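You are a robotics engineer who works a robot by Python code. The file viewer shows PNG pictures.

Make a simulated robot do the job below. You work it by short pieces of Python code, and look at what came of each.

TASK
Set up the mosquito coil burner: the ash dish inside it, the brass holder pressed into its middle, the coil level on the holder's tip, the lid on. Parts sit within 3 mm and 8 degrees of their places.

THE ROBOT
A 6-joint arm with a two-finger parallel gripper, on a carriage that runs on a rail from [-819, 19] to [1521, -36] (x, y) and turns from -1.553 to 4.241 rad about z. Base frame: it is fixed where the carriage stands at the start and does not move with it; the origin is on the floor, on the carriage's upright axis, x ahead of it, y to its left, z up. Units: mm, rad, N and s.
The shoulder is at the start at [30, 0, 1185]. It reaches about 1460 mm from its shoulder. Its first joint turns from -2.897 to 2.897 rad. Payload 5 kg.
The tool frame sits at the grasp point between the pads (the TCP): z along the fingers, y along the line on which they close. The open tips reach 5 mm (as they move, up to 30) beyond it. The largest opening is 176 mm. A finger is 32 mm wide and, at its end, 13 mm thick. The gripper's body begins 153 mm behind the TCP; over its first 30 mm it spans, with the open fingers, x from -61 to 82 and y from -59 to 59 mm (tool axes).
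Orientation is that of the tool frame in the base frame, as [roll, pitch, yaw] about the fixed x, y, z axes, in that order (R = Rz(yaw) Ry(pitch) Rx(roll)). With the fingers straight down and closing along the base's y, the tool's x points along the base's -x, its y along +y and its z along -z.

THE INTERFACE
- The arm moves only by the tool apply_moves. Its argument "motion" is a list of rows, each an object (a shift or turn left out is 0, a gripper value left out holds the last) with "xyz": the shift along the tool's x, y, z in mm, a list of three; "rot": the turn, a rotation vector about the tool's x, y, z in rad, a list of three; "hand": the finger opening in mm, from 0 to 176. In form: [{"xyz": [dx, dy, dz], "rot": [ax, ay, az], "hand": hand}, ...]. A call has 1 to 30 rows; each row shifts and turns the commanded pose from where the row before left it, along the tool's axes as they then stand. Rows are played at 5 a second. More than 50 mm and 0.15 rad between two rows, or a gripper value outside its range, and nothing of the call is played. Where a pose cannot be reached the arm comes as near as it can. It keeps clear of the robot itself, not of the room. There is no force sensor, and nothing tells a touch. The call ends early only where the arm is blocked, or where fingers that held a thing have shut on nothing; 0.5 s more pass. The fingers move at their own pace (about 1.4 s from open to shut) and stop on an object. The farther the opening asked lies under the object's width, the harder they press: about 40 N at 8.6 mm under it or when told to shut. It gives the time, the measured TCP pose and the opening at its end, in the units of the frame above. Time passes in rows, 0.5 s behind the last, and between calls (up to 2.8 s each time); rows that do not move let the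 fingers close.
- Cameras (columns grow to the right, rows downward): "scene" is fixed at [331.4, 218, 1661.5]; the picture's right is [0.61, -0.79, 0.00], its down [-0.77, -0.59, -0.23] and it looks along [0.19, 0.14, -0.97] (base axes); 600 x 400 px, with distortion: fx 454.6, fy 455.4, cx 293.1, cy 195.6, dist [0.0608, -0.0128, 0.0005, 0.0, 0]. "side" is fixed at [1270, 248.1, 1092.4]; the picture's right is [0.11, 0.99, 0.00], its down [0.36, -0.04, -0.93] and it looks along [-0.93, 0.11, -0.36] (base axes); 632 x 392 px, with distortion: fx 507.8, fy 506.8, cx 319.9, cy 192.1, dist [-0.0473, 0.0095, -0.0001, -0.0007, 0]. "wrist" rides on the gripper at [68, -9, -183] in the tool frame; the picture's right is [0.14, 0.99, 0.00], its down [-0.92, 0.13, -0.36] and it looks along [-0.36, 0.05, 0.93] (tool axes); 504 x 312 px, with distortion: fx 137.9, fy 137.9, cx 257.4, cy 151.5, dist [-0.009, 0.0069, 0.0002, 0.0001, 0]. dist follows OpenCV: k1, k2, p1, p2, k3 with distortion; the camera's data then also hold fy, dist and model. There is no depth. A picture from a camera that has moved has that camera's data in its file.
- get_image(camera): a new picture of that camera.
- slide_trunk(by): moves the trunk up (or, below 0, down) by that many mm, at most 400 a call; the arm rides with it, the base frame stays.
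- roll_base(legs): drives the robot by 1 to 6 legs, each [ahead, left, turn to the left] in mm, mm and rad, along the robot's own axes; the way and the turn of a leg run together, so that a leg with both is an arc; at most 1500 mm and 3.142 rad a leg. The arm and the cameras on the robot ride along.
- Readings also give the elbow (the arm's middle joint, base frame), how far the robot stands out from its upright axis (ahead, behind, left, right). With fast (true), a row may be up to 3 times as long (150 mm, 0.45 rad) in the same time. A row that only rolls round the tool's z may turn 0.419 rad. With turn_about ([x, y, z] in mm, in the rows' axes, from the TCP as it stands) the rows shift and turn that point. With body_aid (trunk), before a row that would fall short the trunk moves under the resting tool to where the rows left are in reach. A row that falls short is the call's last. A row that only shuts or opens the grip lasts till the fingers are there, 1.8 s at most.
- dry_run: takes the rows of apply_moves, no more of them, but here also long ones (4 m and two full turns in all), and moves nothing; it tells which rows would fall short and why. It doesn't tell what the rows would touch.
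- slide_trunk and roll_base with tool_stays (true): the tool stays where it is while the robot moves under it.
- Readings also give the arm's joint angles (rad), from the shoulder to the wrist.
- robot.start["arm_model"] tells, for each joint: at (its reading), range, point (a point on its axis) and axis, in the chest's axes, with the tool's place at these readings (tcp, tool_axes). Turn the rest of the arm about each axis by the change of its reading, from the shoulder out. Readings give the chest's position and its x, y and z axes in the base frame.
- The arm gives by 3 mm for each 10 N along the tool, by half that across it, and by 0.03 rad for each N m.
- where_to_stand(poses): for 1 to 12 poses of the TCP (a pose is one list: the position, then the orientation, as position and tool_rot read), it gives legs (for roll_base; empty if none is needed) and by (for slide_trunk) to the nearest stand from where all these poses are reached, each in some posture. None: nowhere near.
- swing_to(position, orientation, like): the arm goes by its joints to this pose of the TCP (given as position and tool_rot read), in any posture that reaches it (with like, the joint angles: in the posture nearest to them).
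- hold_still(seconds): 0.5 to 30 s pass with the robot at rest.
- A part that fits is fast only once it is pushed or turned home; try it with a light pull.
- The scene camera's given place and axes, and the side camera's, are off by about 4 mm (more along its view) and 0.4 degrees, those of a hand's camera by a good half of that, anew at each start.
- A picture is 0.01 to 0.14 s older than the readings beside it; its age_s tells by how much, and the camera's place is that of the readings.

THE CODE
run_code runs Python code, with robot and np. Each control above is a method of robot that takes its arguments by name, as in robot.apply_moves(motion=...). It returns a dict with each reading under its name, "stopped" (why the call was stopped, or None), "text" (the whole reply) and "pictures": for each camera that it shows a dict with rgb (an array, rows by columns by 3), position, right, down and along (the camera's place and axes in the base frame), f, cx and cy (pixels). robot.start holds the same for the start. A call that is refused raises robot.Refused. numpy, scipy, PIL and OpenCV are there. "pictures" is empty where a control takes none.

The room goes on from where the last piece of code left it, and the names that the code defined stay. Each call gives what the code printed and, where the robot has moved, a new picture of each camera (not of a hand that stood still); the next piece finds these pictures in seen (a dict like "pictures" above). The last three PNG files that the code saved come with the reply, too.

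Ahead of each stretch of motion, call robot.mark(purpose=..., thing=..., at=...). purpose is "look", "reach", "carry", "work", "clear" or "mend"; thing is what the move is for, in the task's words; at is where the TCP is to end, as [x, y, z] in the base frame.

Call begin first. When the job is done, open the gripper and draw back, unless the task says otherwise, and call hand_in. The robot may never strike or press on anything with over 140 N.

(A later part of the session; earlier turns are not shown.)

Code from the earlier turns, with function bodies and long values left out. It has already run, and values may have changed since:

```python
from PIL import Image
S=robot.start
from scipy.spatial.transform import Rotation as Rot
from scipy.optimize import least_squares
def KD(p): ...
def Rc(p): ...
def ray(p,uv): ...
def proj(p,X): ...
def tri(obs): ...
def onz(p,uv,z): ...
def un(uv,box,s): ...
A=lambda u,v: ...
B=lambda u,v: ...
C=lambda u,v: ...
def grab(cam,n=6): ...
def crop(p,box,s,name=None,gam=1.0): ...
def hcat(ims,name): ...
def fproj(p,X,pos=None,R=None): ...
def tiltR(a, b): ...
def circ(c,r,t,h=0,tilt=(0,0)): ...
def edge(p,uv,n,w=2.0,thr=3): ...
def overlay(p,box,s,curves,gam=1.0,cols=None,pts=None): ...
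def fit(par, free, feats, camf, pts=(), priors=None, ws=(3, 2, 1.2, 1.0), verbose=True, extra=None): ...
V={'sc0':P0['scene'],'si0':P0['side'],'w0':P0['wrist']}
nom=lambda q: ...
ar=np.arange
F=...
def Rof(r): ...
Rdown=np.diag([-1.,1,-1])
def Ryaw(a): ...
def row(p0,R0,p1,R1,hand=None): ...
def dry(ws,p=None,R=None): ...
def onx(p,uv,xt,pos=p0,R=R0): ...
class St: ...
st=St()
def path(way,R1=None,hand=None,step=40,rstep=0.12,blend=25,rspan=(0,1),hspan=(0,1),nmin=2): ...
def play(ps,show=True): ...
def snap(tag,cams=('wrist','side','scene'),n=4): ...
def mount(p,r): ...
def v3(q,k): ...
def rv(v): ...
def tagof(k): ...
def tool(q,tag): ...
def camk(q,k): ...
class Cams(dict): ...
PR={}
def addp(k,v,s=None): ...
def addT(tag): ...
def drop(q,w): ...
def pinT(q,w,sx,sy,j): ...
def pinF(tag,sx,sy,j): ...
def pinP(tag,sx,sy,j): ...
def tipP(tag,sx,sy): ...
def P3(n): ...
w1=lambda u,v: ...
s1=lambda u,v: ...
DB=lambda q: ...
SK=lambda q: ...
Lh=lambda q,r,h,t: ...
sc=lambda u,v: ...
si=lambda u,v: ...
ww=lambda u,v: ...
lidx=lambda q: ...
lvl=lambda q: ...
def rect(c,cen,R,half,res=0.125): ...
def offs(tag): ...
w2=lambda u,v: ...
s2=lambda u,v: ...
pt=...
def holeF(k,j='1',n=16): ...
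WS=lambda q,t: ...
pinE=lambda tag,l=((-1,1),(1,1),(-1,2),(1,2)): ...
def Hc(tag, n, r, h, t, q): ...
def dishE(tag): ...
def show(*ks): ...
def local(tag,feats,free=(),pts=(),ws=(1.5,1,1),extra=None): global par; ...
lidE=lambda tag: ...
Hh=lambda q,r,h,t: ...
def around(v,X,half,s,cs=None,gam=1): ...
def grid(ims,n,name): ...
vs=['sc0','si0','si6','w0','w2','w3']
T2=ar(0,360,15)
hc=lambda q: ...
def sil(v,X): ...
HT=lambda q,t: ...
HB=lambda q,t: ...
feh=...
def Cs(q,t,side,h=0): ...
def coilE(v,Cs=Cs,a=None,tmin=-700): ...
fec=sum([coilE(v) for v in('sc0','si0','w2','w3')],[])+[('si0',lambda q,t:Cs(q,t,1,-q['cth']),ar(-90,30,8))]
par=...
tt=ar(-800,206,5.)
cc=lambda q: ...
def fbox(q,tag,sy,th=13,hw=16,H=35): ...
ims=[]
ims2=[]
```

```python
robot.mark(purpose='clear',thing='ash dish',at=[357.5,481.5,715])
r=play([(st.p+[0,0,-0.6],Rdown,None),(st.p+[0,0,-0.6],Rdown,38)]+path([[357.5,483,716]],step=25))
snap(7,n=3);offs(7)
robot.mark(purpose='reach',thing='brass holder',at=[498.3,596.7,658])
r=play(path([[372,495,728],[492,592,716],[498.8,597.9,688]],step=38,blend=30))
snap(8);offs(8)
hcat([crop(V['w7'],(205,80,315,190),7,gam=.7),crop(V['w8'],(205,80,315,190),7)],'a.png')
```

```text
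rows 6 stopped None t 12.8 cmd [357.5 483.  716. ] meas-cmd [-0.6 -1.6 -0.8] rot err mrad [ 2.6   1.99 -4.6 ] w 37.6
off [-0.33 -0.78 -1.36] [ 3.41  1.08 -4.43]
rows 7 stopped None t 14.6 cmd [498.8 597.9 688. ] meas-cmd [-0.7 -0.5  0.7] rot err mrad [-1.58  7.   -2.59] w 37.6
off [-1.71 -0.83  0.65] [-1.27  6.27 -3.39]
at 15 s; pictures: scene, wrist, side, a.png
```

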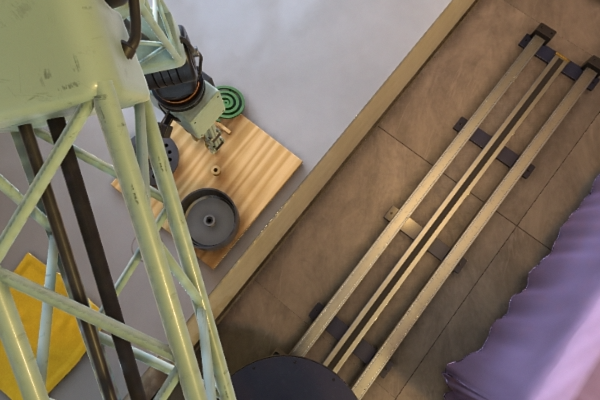

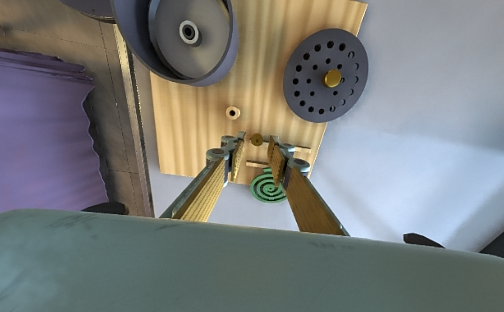

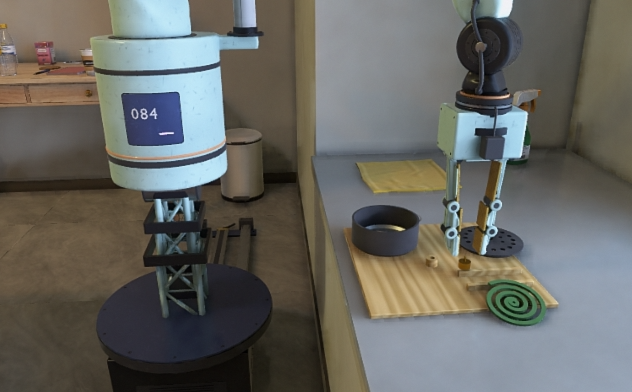

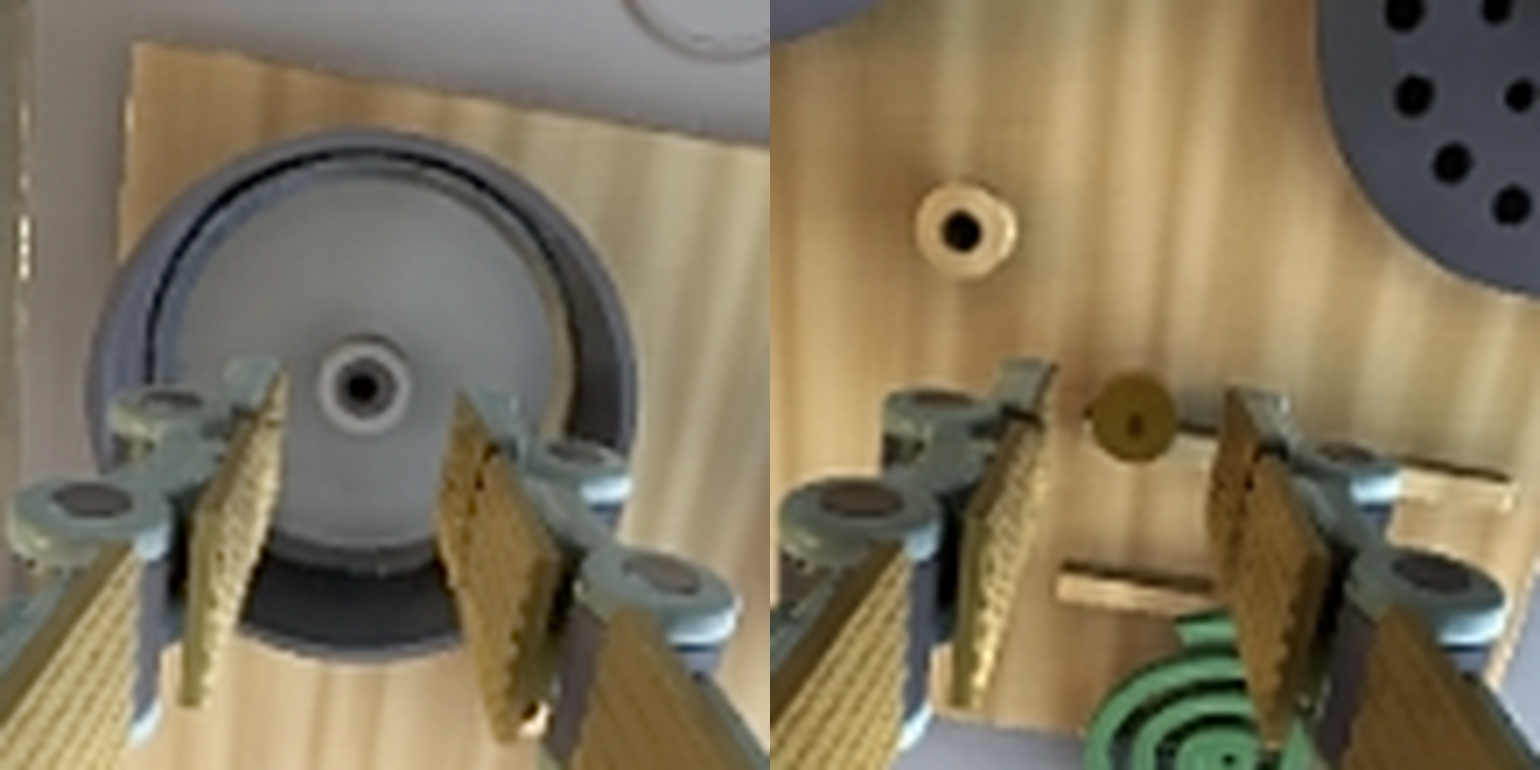

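```python
for t_ in(7,8): addT(t_);addp(f'T{t_}w',0,1.0)
par.update(Ex=358.2,Ey=481.4,Ez=634.2,Ea=0,Eb=0,bx0=par['bx'],by0=par['by'])
Ed=lambda q,r,h,t:circ(v3(q,'E'),r,t,h,(q['Ea'],q['Eb']))
EI=lambda q,t:Ed(q,q['dri'],0,t);EF=lambda q,t:Ed(q,q['dRf'],q['dzf']-q['dzb'],t)
fe7=pinE(7)+lidE(7)+[('w7',F['bo'],np.r_[ar(90,271,6),ar(-18,19,6)]),('w7',F['bi'],np.r_[ar(90,271,6),ar(-18,19,6)]),('w7',EI,ar(0,360,30)),('w7',EF,ar(90,271,10))]
fe8=pinE(8)+lidE(8)+[('w8',F['bi'],ar(-120,100,6)),('w8',F['bo'],ar(-110,-20,6)),('w8',EI,ar(0,360,30)),('w8',F['si'],ar(0,360,30)),('w8',EF,ar(70,140,10)),('w8',WS,ar(0,360,40)),('w8',HT,ar(-90,91,20)),('w8',HB,ar(100,261,20)),
('si8',F['bo'],ar(90,250,8)),('si8',F['bb'],ar(-90,60,8)),('sc8',EI,ar(0,360,30))]
ks=[f'T{t}{b}{a}' for t in(7,8) for b in 'pr' for a in 'xyz']+['T7w','T8w']
par=fit(par,ks+['Ex','Ey','Ez','Ea','Eb','bx','by','bzs','htx','hty','htz','hr','hh','ha','hb','bRi','bRo'],fe7+fe8+feh,Cams,(),PR,ws=(1.2,1))
print(tool(par,8)[0])
hcat([around('w8',SK(par),25,14,[F['si'](par,T2),EI(par,T2)]),around('si8',v3(par,'ht'),25,14,hc(par))],'a.png')
```

```text
T7px=-0.03±0.14, T7py=-1.05±0.11, T7pz=0.51±0.14, T7rx=0.0012±0.0007, T7ry=-0.0006±0.0010, T7rz=-0.0002±0.0008, T8px=0.17±0.10, T8py=-0.56±0.09, T8pz=0.36±0.12, T8rx=-0.0004±0.0007, T8ry=0.0014±0.0008, T8rz=0.0000±0.0006, T7w=0.15±0.31, T8w=0.20±0.28, Ex=358.13±0.16, Ey=481.59±0.15, Ez=634.42±0.35, Ea=-0.0084±0.0159, Eb=0.0048±0.0113, bx=357.74±0.12, by=480.96±0.11, bzs=634.87±0.34, htx=498.31±0.08, hty=596.65±0.11, htz=639.59±0.15, hr=10.91±0.06, hh=12.03±0.25, ha=-0.0270±0.0117, hb=0.0007±0.0115, bRi=63.79±0.07, bRo=67.89±0.08
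rms [0.5, 0.6, 0.7, 0.5, 0.5, 0.3, 0.5, 0.5, 0.6, 0.3, 0.3, 0.7, 0.6, 1.0, 0.6, 0.5, 0.5, 0.2, 0.6, 0.5, 0.9, 0.9, 0.4, 1.5, 0.6, 0.7, 0.9, 0.8, 0.5, 0.6, 0.7, 0.6, 1.4, 0.5, 0.4, 1.3, 0.7, 1.4, 0.7, 0.5, 0.3, 0.3, 0.9, 0.5, 0.5, 0.9, 1.0, 0.7, 0.9, 0.9, 0.3, 1.0, 0.8, 0.4, 0.8, 0.9, 0.7, 0.9, 0.9, 1.0, 1.0, 0.5, 0.6]
[497.25 596.51 689.01]
at 15 s; pictures: a.png
```

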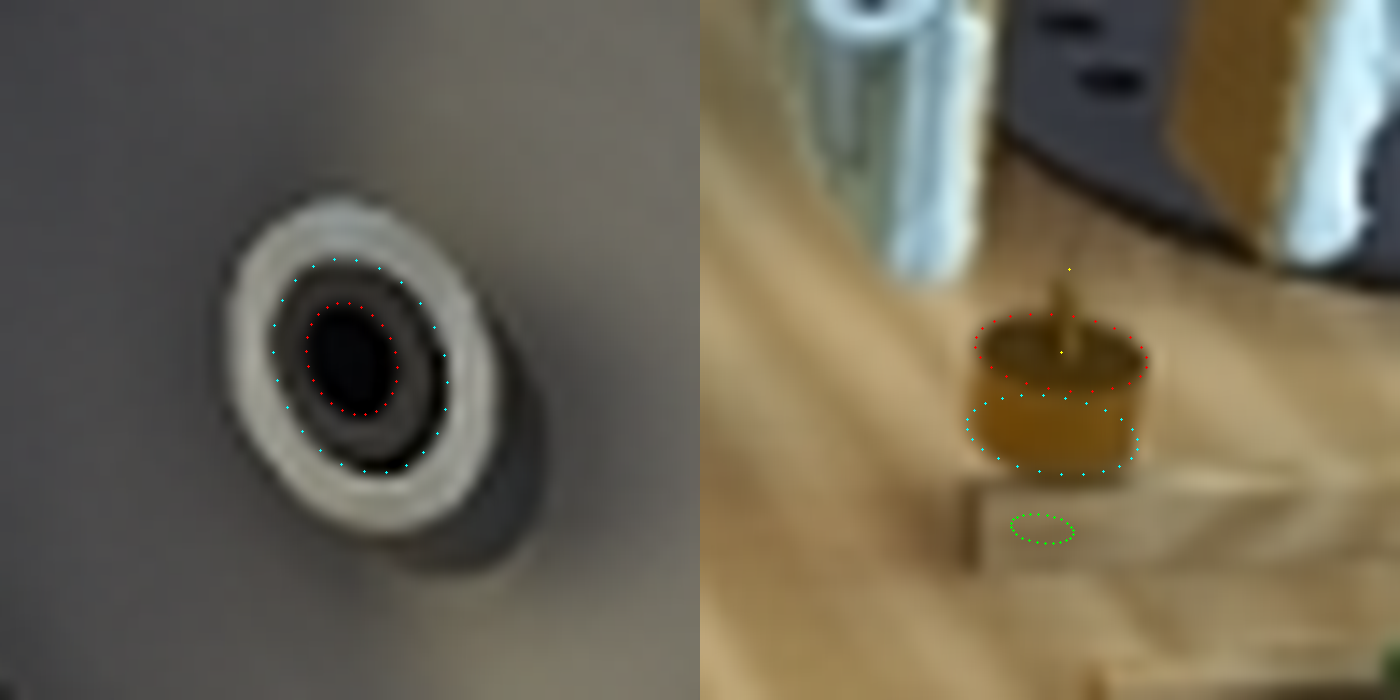

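```python
tg=np.array([498.9,598.1,658.6])
ps=path([tg],step=12,nmin=4);ps.append((tg,Rdown,13))
r=play(ps)
snap(9);offs(9)
hcat([crop(V['w9'],(228,118,288,178),12),around('si9',v3(par,'ht'),25,14,hc(par))],'a.png')
```

```text
rows 5 stopped None t 16.7 cmd [498.9 598.1 658.6] meas-cmd [-0.4 -0.6  0.5] rot err mrad [ 2.59  0.99 -4.59] w 21.7
off [-0.75 -0.61 -0.39] [ 1.93  1.88 -4.13]
at 17 s; pictures: scene, wrist, side, a.png
```

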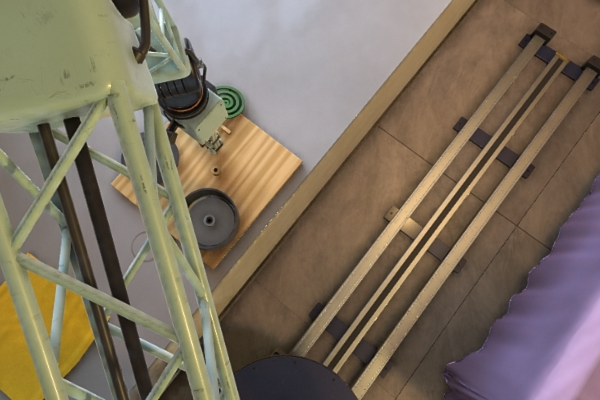

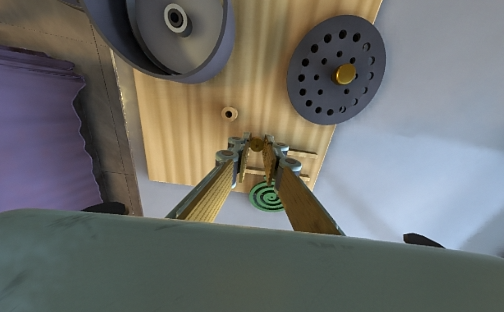

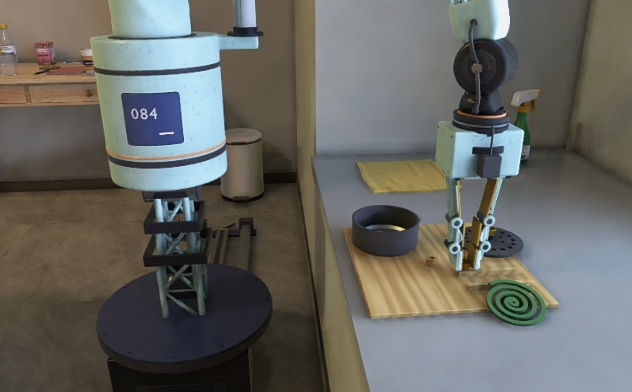

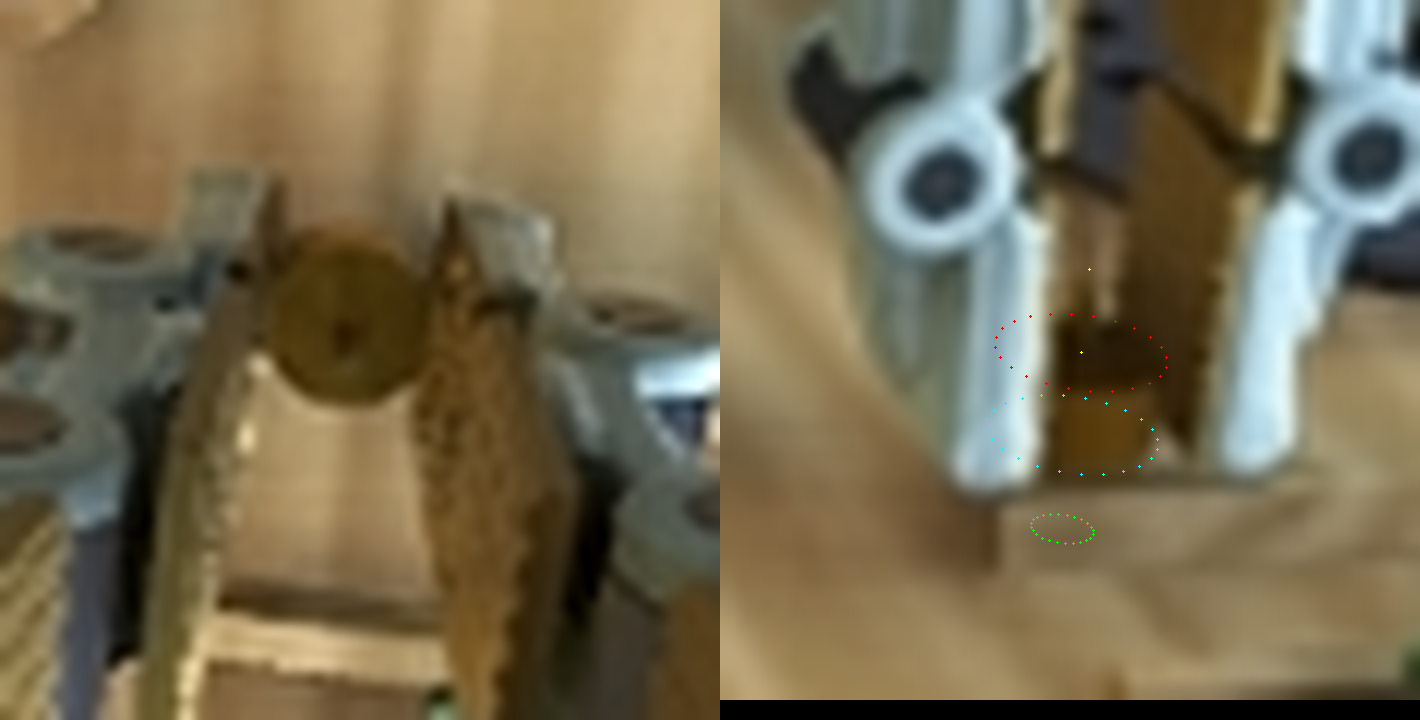

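```python
robot.mark(purpose='carry',thing='brass holder',at=[357.7,481,666])
r=play(path([[497,597,738],[368,490,738],[358.0,482.4,718]],step=36,blend=35))
snap(10);offs(10)
hcat([crop(V['w10'],(228,108,288,168),12,gam=.7),crop(V['si10'],(360,185,410,235),14,gam=.7)],'a.png')
```

```text
rows 9 stopped stopped in row 5: the held thing left the tool; the commanded pose is now the measured one t 17.9 cmd [358.  482.4 718. ] meas-cmd [97.2 79.7 19.9] rot err mrad [ 13.57 -15.02  -3.49] w 12.6
time: 17.9
position: [455.2, 562.1, 737.9]
tool_rot: [3.128, 0.015, 3.138]
width: 12.6
joint angles: [-0.927, 0.958, 0.0, 1.976, -0.03, 0.188, 0.958]
elbow: [365.7, 448.6, 1523.2]
joints allow a turn about the tool's z of: [2.094, -4.014]
trunk travel left (down, up): [-152.0, 198.0]
robot x, y, heading: [2.0, -1.8, 0.005]
stands out: [1754.0, 1052.0, 626.0, 247.0]
chest position: [-0.7, -1.0, 1185.7]
chest axes: [[1.0, 0.0, 0.0001], [0.0, 1.0, 0.0004], [-0.0001, -0.0004, 1.0]]
stopped in row 5: the held thing left the tool; the commanded pose is now the measured one
off [96.59 80.11 20.21] [ 11.   -14.42  -2.87]
at 18 s; pictures: scene, wrist, side, a.png
```

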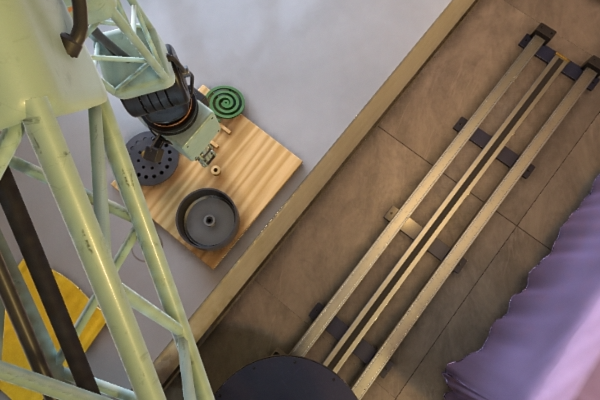

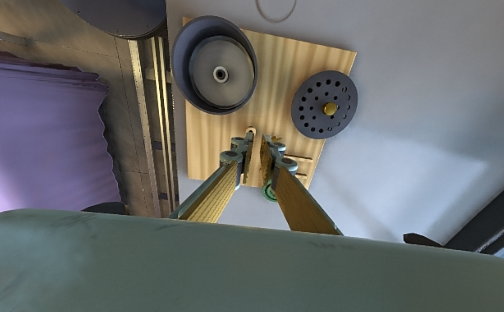

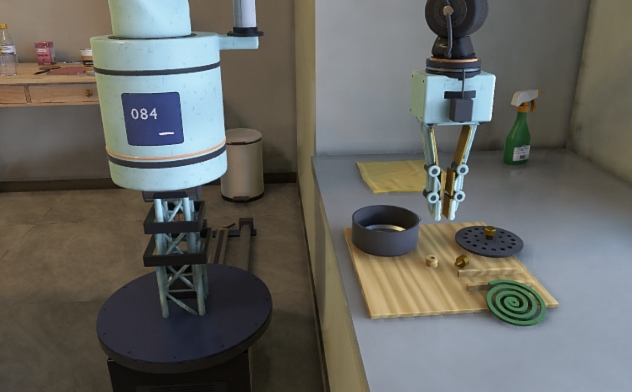

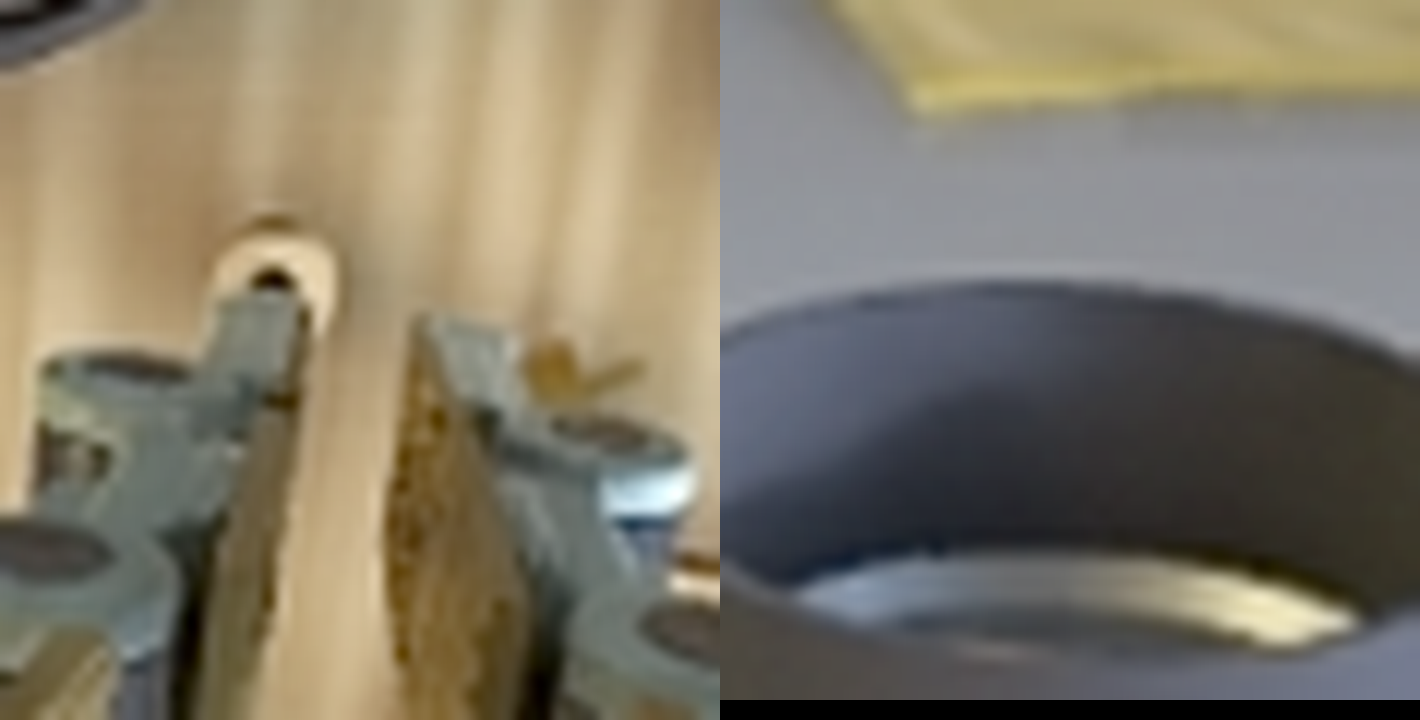

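```python
st.p=np.array(st.last['position']);st.R=Rof(st.last['tool_rot']);st.w=13
addT(10);addp('T10w',0,1.)
X=np.array([488,592,622.])
grid([around(v,X,22,16) for v in('si10','w10','sc10')]+[around('si9',v3(par,'ht')+[0,0,30],44,8,fbox(par,9,1)[:1]+fbox(par,9,-1)[:1]+[pinF(9,-1,sy,j)(par,T2) for sy in(-1,1) for j in(1,2)])],2,'a.png')
print(V['si10']['sd'])
```

```text
0.6031324414351669
at 18 s; pictures: a.png
```

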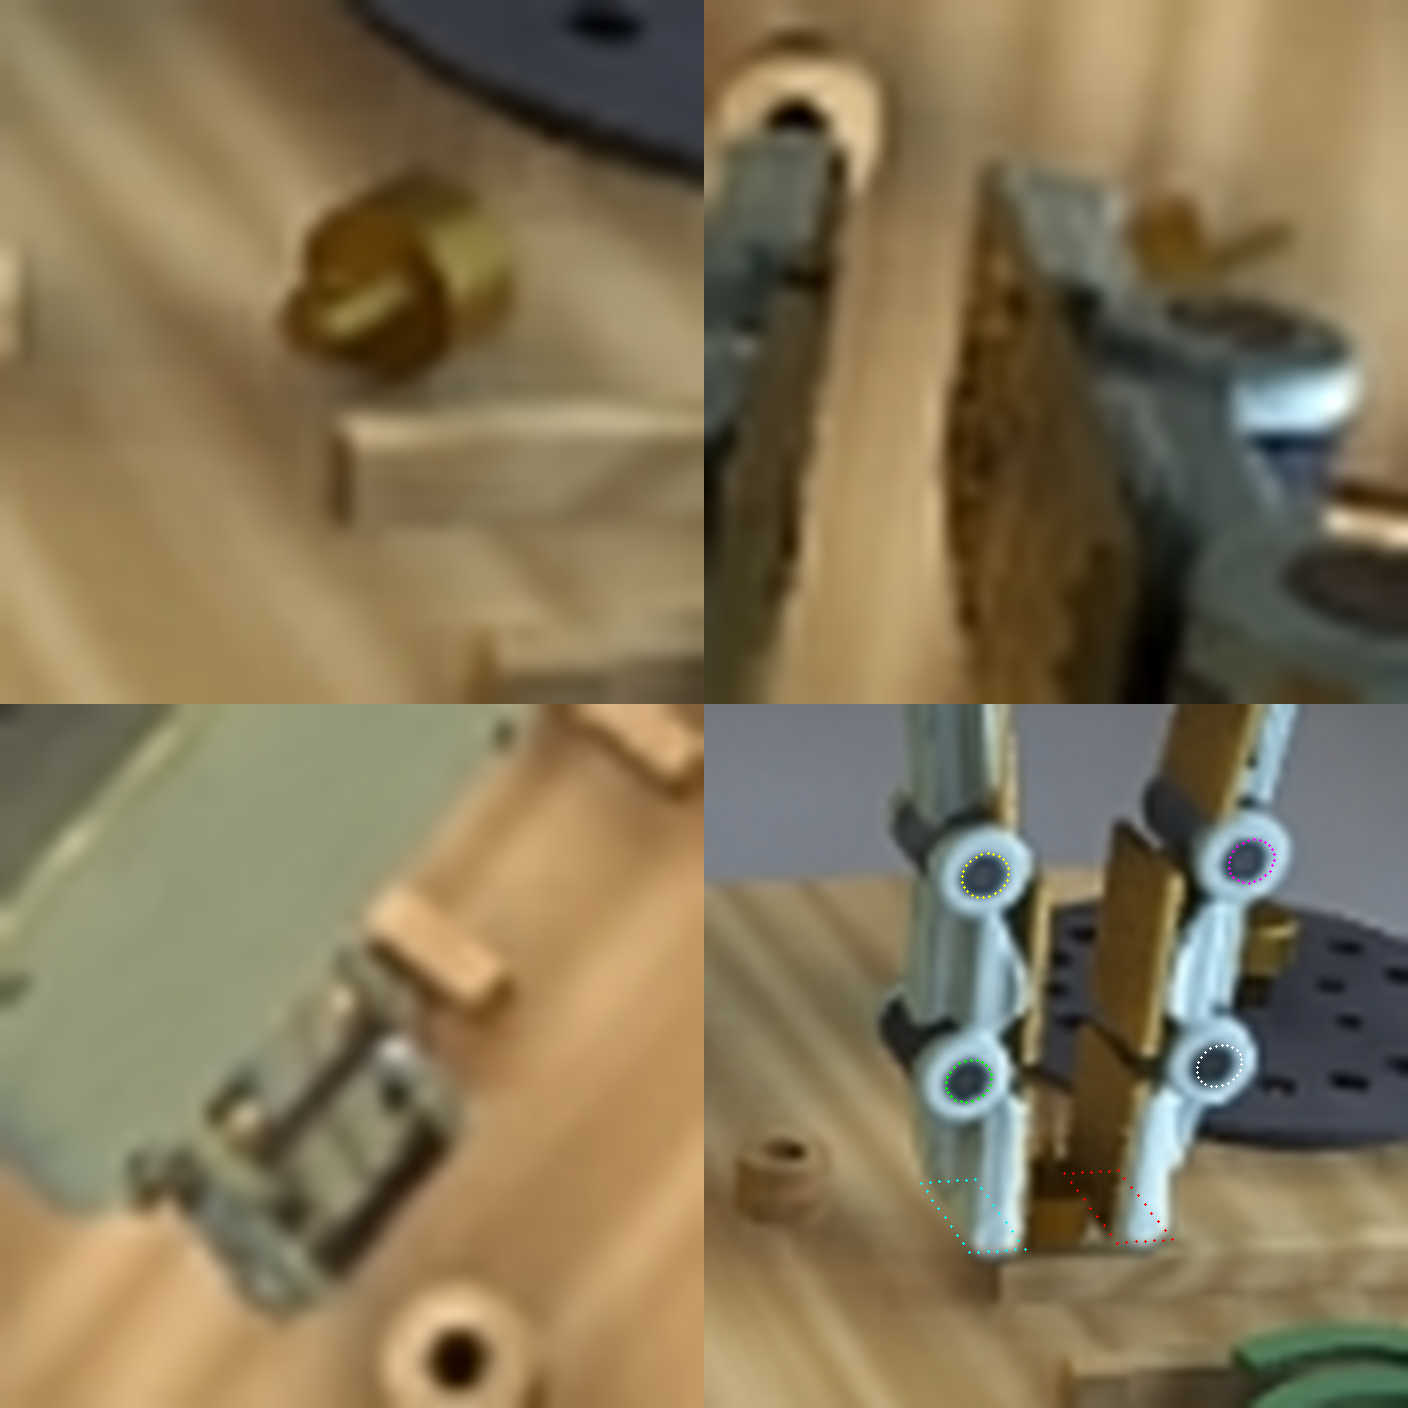

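```python
snap(11,n=6)
addT(11);addp('T11w',0,1.)
print(np.abs(V['si11']['rgbf']-V['si10']['rgbf'])[250:275,450:475].max(), V['w11']['position'],V['w10']['position'])
local(11,pinE(11)+lidE(11)+[('w11',F['bi'],ar(-120,100,6)),('w11',EI,ar(0,360,30))])
par.update(Hx=488,Hy=592,Hz=624,Haz=np.radians(135),Hel=0,hsr=3.8,hs=14.3,hp=10.5)
def Hax(q,n='H'):
    a=np.array([np.cos(q[n+'az'])*np.cos(q[n+'el']),np.sin(q[n+'az'])*np.cos(q[n+'el']),np.sin(q[n+'el'])]);u=np.cross([0,0,1.],a);u/=np.linalg.norm(u);return np.c_[u,np.cross(a,u),a]
Hl=lambda q,r,h,t:circ((0,0,0),r,t,h)@Hax(q).T+v3(q,'H')
hl=lambda q:[Hl(q,q['hr'],6,T2),Hl(q,q['hr'],-6,T2),np.concatenate([Hl(q,0,6+h,0) for h in np.linspace(0,q['hp'],4)]),Hl(q,q['hsr'],-6-q['hs'],T2),Hl(q,q['hsr'],-6,T2)]
X=np.array([488,592,622.])
grid([around(v,X,22,16,hl(par)) for v in('si11','w11')]+[around(v,X,22,16) for v in('si11','w11')],2,'a.png');print(around.box)
print(onz(camk(par,'si11'),(567,148),607),onz(camk(par,'si11'),(632,178),607),onz(camk(par,'si11'),(516,162),607),onz(camk(par,'si11'),(315,155),607))
```

```text
1.8333333333333286 [384.3 552.1 921.5] [384.3 552.1 921.5]
T11px=-0.19±0.12, T11py=-1.28±0.10, T11pz=-0.39±0.12, T11rx=-0.0008±0.0007, T11ry=0.0008±0.0008, T11rz=0.0003±0.0007, T11w=-0.11±0.29
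rms [0.3, 0.4, 0.4, 0.6, 0.6, 0.8, 1.2, 0.6, 1.4, 0.3, 0.4, 0.6, 1.4, 0.7]
tool [454.4  561.23 737.82] [ 10.2  -13.61  -2.53]
{'sc0': (np.int64(424), np.int64(140), np.int64(474), np.int64(190)), 'si0': (np.int64(-8), np.int64(159), np.int64(42), np.int64(209)), 'si6': (np.int64(449), np.int64(247), np.int64(479), np.int64(277)), 'w0': (np.int64(455), np.int64(65), np.int64(485), np.int64(95)), 'w2': (np.int64(332), np.int64(94), np.int64(362), np.int64(124)), 'w3': (np.int64(342), np.int64(166), np.int64(366), np.int64(190)), 'si1': (np.int64(342), np.int64(189), np.int64(392), np.int64(239)), 'si2': (np.int64(394), np.int64(241), np.int64(444), np.int64(291)), 'si3': (np.int64(364), np.int64(260), np.int64(414), np.int64(310)), 'w8': (np.int64(163), np.int64(6), np.int64(213), np.int64(56)), 'si8': (np.int64(439), np.int64(236), np.int64(489), np.int64(286)), 'si9': (np.int64(422), np.int64(202), np.int64(510), np.int64(290)), 'si10': (np.int64(437), np.int64(244), np.int64(481), np.int64(288)), 'w10': (np.int64(245), np.int64(124), np.int64(289), np.int64(168)), 'sc10': (np.int64(187), np.int64(129), np.int64(231), np.int64(173)), 'si11': (np.int64(437), np.int64(244), np.int64(481), np.int64(288)), 'w11': (np.int64(246), np.int64(124), np.int64(290), np.int64(168))}
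[-262.98 1262.71  607.  ] [  41.35 1281.19  607.  ] [-136.81 1015.44  607.  ] [-281.91  404.04  607.  ]
at 18 s; pictures: a.png
```

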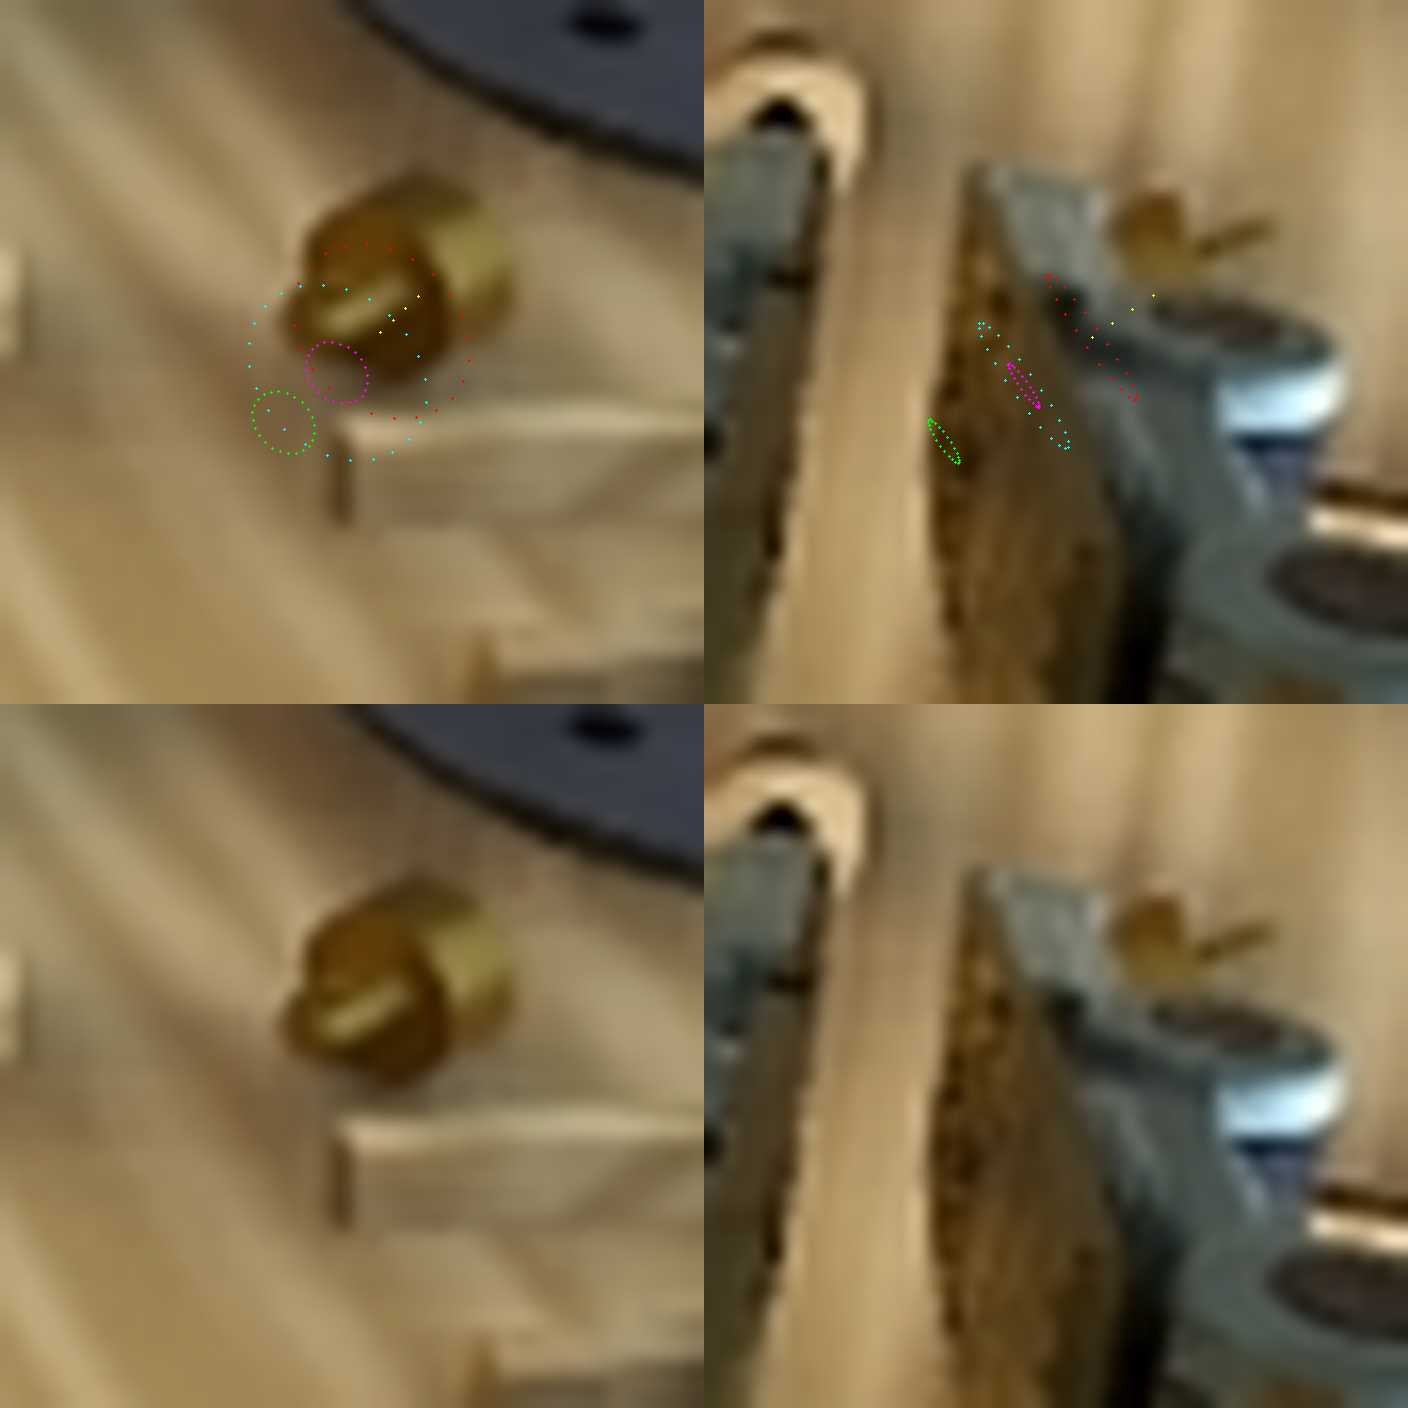

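```python
hp_=[('w11',lambda q:Hl(q,0,6+q['hp'],0),un((1276-704,222),(246,124),16),.4),('w11',lambda q:Hl(q,0,6,0),un((1192-704,254),(246,124),16),.6),
('si11',lambda q:Hl(q,0,-6,0),un((372,293),(437,244),16),.6),('si11',lambda q:Hl(q,0,-6-q['hs'],0),un((308,322),(437,244),16),.6)]
par=fit(par,['Hx','Hy','Haz'],[],Cams,hp_,ws=(1,))
def cylE(v,Hl=Hl,Rf=lambda q:Hax(q),cen=lambda q:v3(q,'H'),stem=True):
    d=Rf(par).T@(camk(par,v)['position']-cen(par));a=np.degrees(np.arctan2(d[1],d[0]));s=1 if d[2]>0 else -1
    E=[(v,lambda q,t:Hl(q,q['hr'],6*s,t),ar(0,360,20)),(v,lambda q,t:Hl(q,q['hr'],-6*s,t),a+ar(-80,81,20))]
    for s_ in(-90,90): E.append((v,(lambda q,t,a=a+s_:np.concatenate([Hl(q,q['hr'],h,a) for h in t])),np.array([-4.,0,4])))
    return E
par=fit(par,['Hx','Hy','Haz','hp','hs'],cylE('si11'),Cams,hp_,ws=(1.5,1,1))
X=v3(par,'H')
grid([around(v,X,16,22,hl(par)) for v in('si11','w11')],2,'a.png');print(np.degrees(par['Haz']))
```

```text
Hx=471.98±0.74, Hy=604.29±0.64, Haz=2.1119±0.0477
rms [0.2, 0.9, 0.4, 0.9]
Hx=471.37±0.29, Hy=604.34±0.21, Haz=2.1011±0.0237, hp=10.40±0.94, hs=12.20±1.60
rms [1.1, 0.7, 0.4, 1.1, 0.3, 1.1, 0.3, 0.0]
120.384536787289
at 18 s; pictures: a.png
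```

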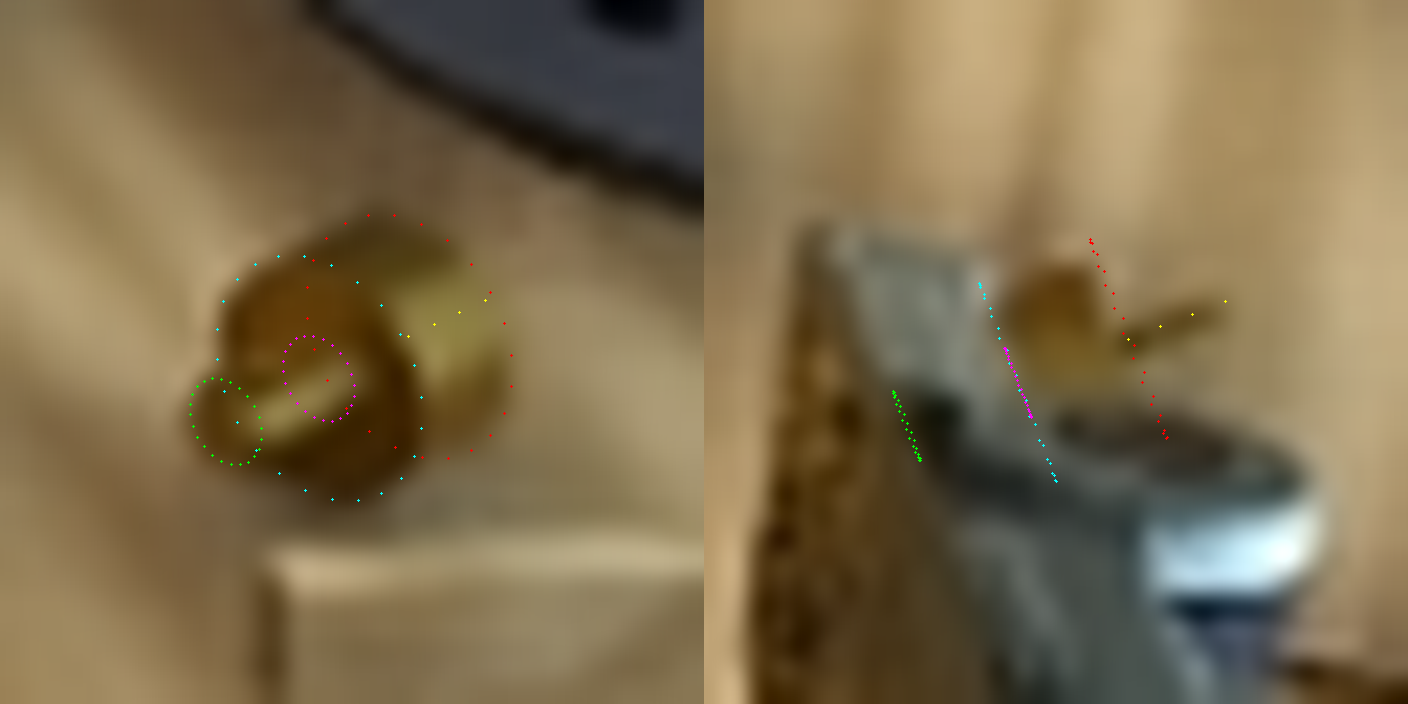

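```python
AM=S['arm_model']
def fk(q):
    R=np.eye(3);t=np.zeros(3);pts=[]
    for i in range(7):
        ax=np.array(AM['axis'][i]);p=np.array(AM['point'][i]);pts.append(R@p+t)
        Ri=rv(ax*(q[i]-AM['at'][i]));t=t+R@(p-Ri@p);R=R@Ri
    c=np.array([0,0,1185.5]);return R@np.array(AM['tcp'])+t+c,R@np.array(AM['tool_axes']).T,np.array(pts)+c
def ik(p,R,q0):
    def f(q):
        a,b,_=fk(q);return np.r_[a-p,300*Rot.from_matrix(b@R.T).as_rotvec(),0.01*(q-q0)]
    return least_squares(f,np.array(q0,float)).x
def jpath(ps,q0=None):
    q=np.array(st.last['joint angles'] if q0 is None else q0);o=[]
    for p,R,_ in ps: q=ik(p,R,q);o.append(q)
    return np.array(o)
def hgrasp(q,beta=np.radians(65)):
    a=Hax(q)[:,2];a=np.array([a[0],a[1],0]);a/=np.linalg.norm(a);f=-a;up=np.array([0,0,1.])
    z=f*np.sin(beta)-up*np.cos(beta);x=up*np.sin(beta)+f*np.cos(beta);R=np.c_[x,np.cross(z,x),z]
    return v3(q,'H')+2.2*f-(-6.5*x+27.45*z),R
pg,Rg=hgrasp(par);print(pg,Rg)
ps=path([pg+[0,0,85],pg+[0,0,28]],Rg,hand=36,rstep=0.14,rspan=(0,0.85),blend=25)
print(len(ps));print(jpath(ps))
def dryps(ps):
    rows=[];p,R=st.p,st.R
    for q,Q,h in ps: rows.append(row(p,R,q,Q));p,R=np.array(q,float),Q
    return robot.dry_run(motion=rows)['text']
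print(dryps(ps))
body=np.array([(x,y,z) for x in(-61,82) for y in(-59,59) for z in(-153,-230)]+[(x,y,29) for x in(-16,16) for y in(-30,30)])
print([round((body@R.T+p)[:,2].min()) for p,R,_ in ps], (body@Rg.T+pg).round())
print(fk(ik(pg,Rg,jpath(ps)[-1]))[2])
```

```text
[461.29 621.54 641.49] [[ 0.21 -0.86  0.46]
 [-0.36 -0.51 -0.78]
 [ 0.91  0.   -0.42]]
21
[[-0.93  0.96  0.    1.95 -0.03  0.24  0.92]
 [-0.94  0.98 -0.    1.88 -0.06  0.35  0.86]
 [-0.95  1.01 -0.    1.81 -0.09  0.49  0.79]
 [-0.97  1.04 -0.    1.73 -0.12  0.62  0.72]
 [-0.99  1.07 -0.    1.65 -0.15  0.74  0.64]
 [-1.01  1.1  -0.    1.57 -0.18  0.86  0.56]
 [-1.03  1.14 -0.    1.5  -0.21  0.97  0.49]
 [-1.05  1.18 -0.    1.42 -0.25  1.07  0.41]
 [-1.07  1.22 -0.    1.36 -0.29  1.17  0.32]
 [-1.1   1.26 -0.    1.29 -0.33  1.25  0.24]
 [-1.12  1.3  -0.    1.24 -0.38  1.33  0.15]
 [-1.14  1.33 -0.    1.19 -0.43  1.39  0.06]
 [-1.17  1.37  0.    1.16 -0.48  1.44 -0.03]
 [-1.19  1.4  -0.    1.14 -0.54  1.48 -0.11]
 [-1.21  1.42  0.    1.13 -0.6   1.5  -0.2 ]
 [-1.24  1.44  0.    1.13 -0.66  1.51 -0.28]
 [-1.26  1.46  0.    1.15 -0.72  1.51 -0.36]
 [-1.26  1.47  0.    1.15 -0.74  1.51 -0.38]
 [-1.26  1.48  0.    1.14 -0.74  1.51 -0.38]
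 [-1.26  1.48  0.    1.14 -0.74  1.51 -0.38]
 [-1.26  1.49  0.    1.13 -0.74  1.51 -0.38]]
every row is in reach
[708, 705, 701, 698, 695, 693, 691, 689, 687, 684, 681, 677, 673, 669, 666, 663, 660, 655, 650, 645, 643] [[429. 793. 651.]
 [394. 853. 683.]
 [327. 734. 651.]
 [292. 794. 683.]
 [460. 741. 780.]
 [424. 801. 813.]
 [358. 681. 780.]
 [322. 742. 813.]
 [497. 620. 615.]
 [445. 590. 615.]
 [504. 608. 644.]
 [452. 578. 644.]]
[[  30.      0.   1007.5 ]
 [  30.      0.   1185.5 ]
 [  88.62  185.68 1193.5 ]
 [ 226.06  620.65 1167.22]
 [ 260.51  729.48 1059.34]
 [ 308.63  881.9   782.19]
 [ 340.72  827.17  752.62]]
at 18 s; pictures: scene, wrist, side
```

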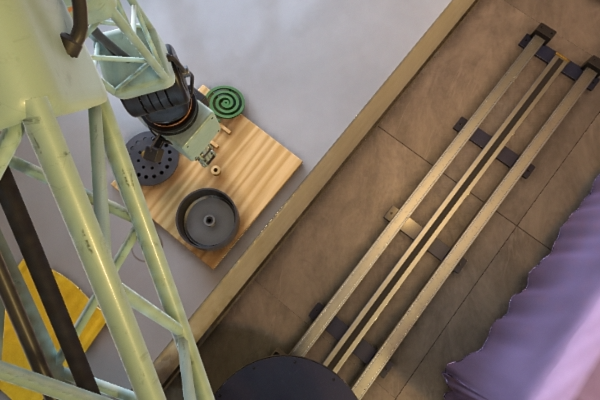

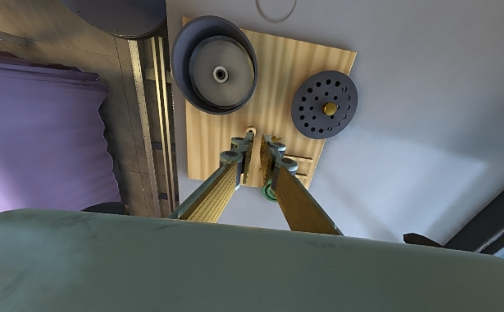

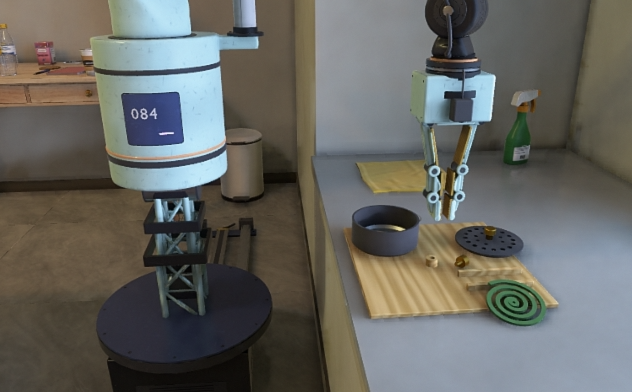

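```python
robot.mark(purpose='mend',thing='brass holder',at=[round(float(v),1) for v in pg])
st.p,st.R=tool({},11)
ps=path([pg+[0,0,85],pg+[0,0,26]],Rg,hand=36,rstep=0.14,rspan=(0,0.85),blend=25)
r=play(ps);snap(12);offs(12)
addT(12);addp('T12w',0,1.)
X=v3(par,'H')
grid([around(v,X,24,11,hl(par)) for v in('si12','w12','sc12')]+[around(v,X,24,11) for v in('si12','w12','sc12')],3,'a.png')
```

```text
rows 21 stopped None t 22.9 cmd [461.29 621.54 667.49] meas-cmd [-1.39  0.06 -0.69] rot err mrad [-4.88 -4.6  -0.25] w 35.6
off [-0.14  0.49 -0.21] [-3.59 -3.79 -0.2 ]
at 23 s; pictures: scene, wrist, side, a.png
```

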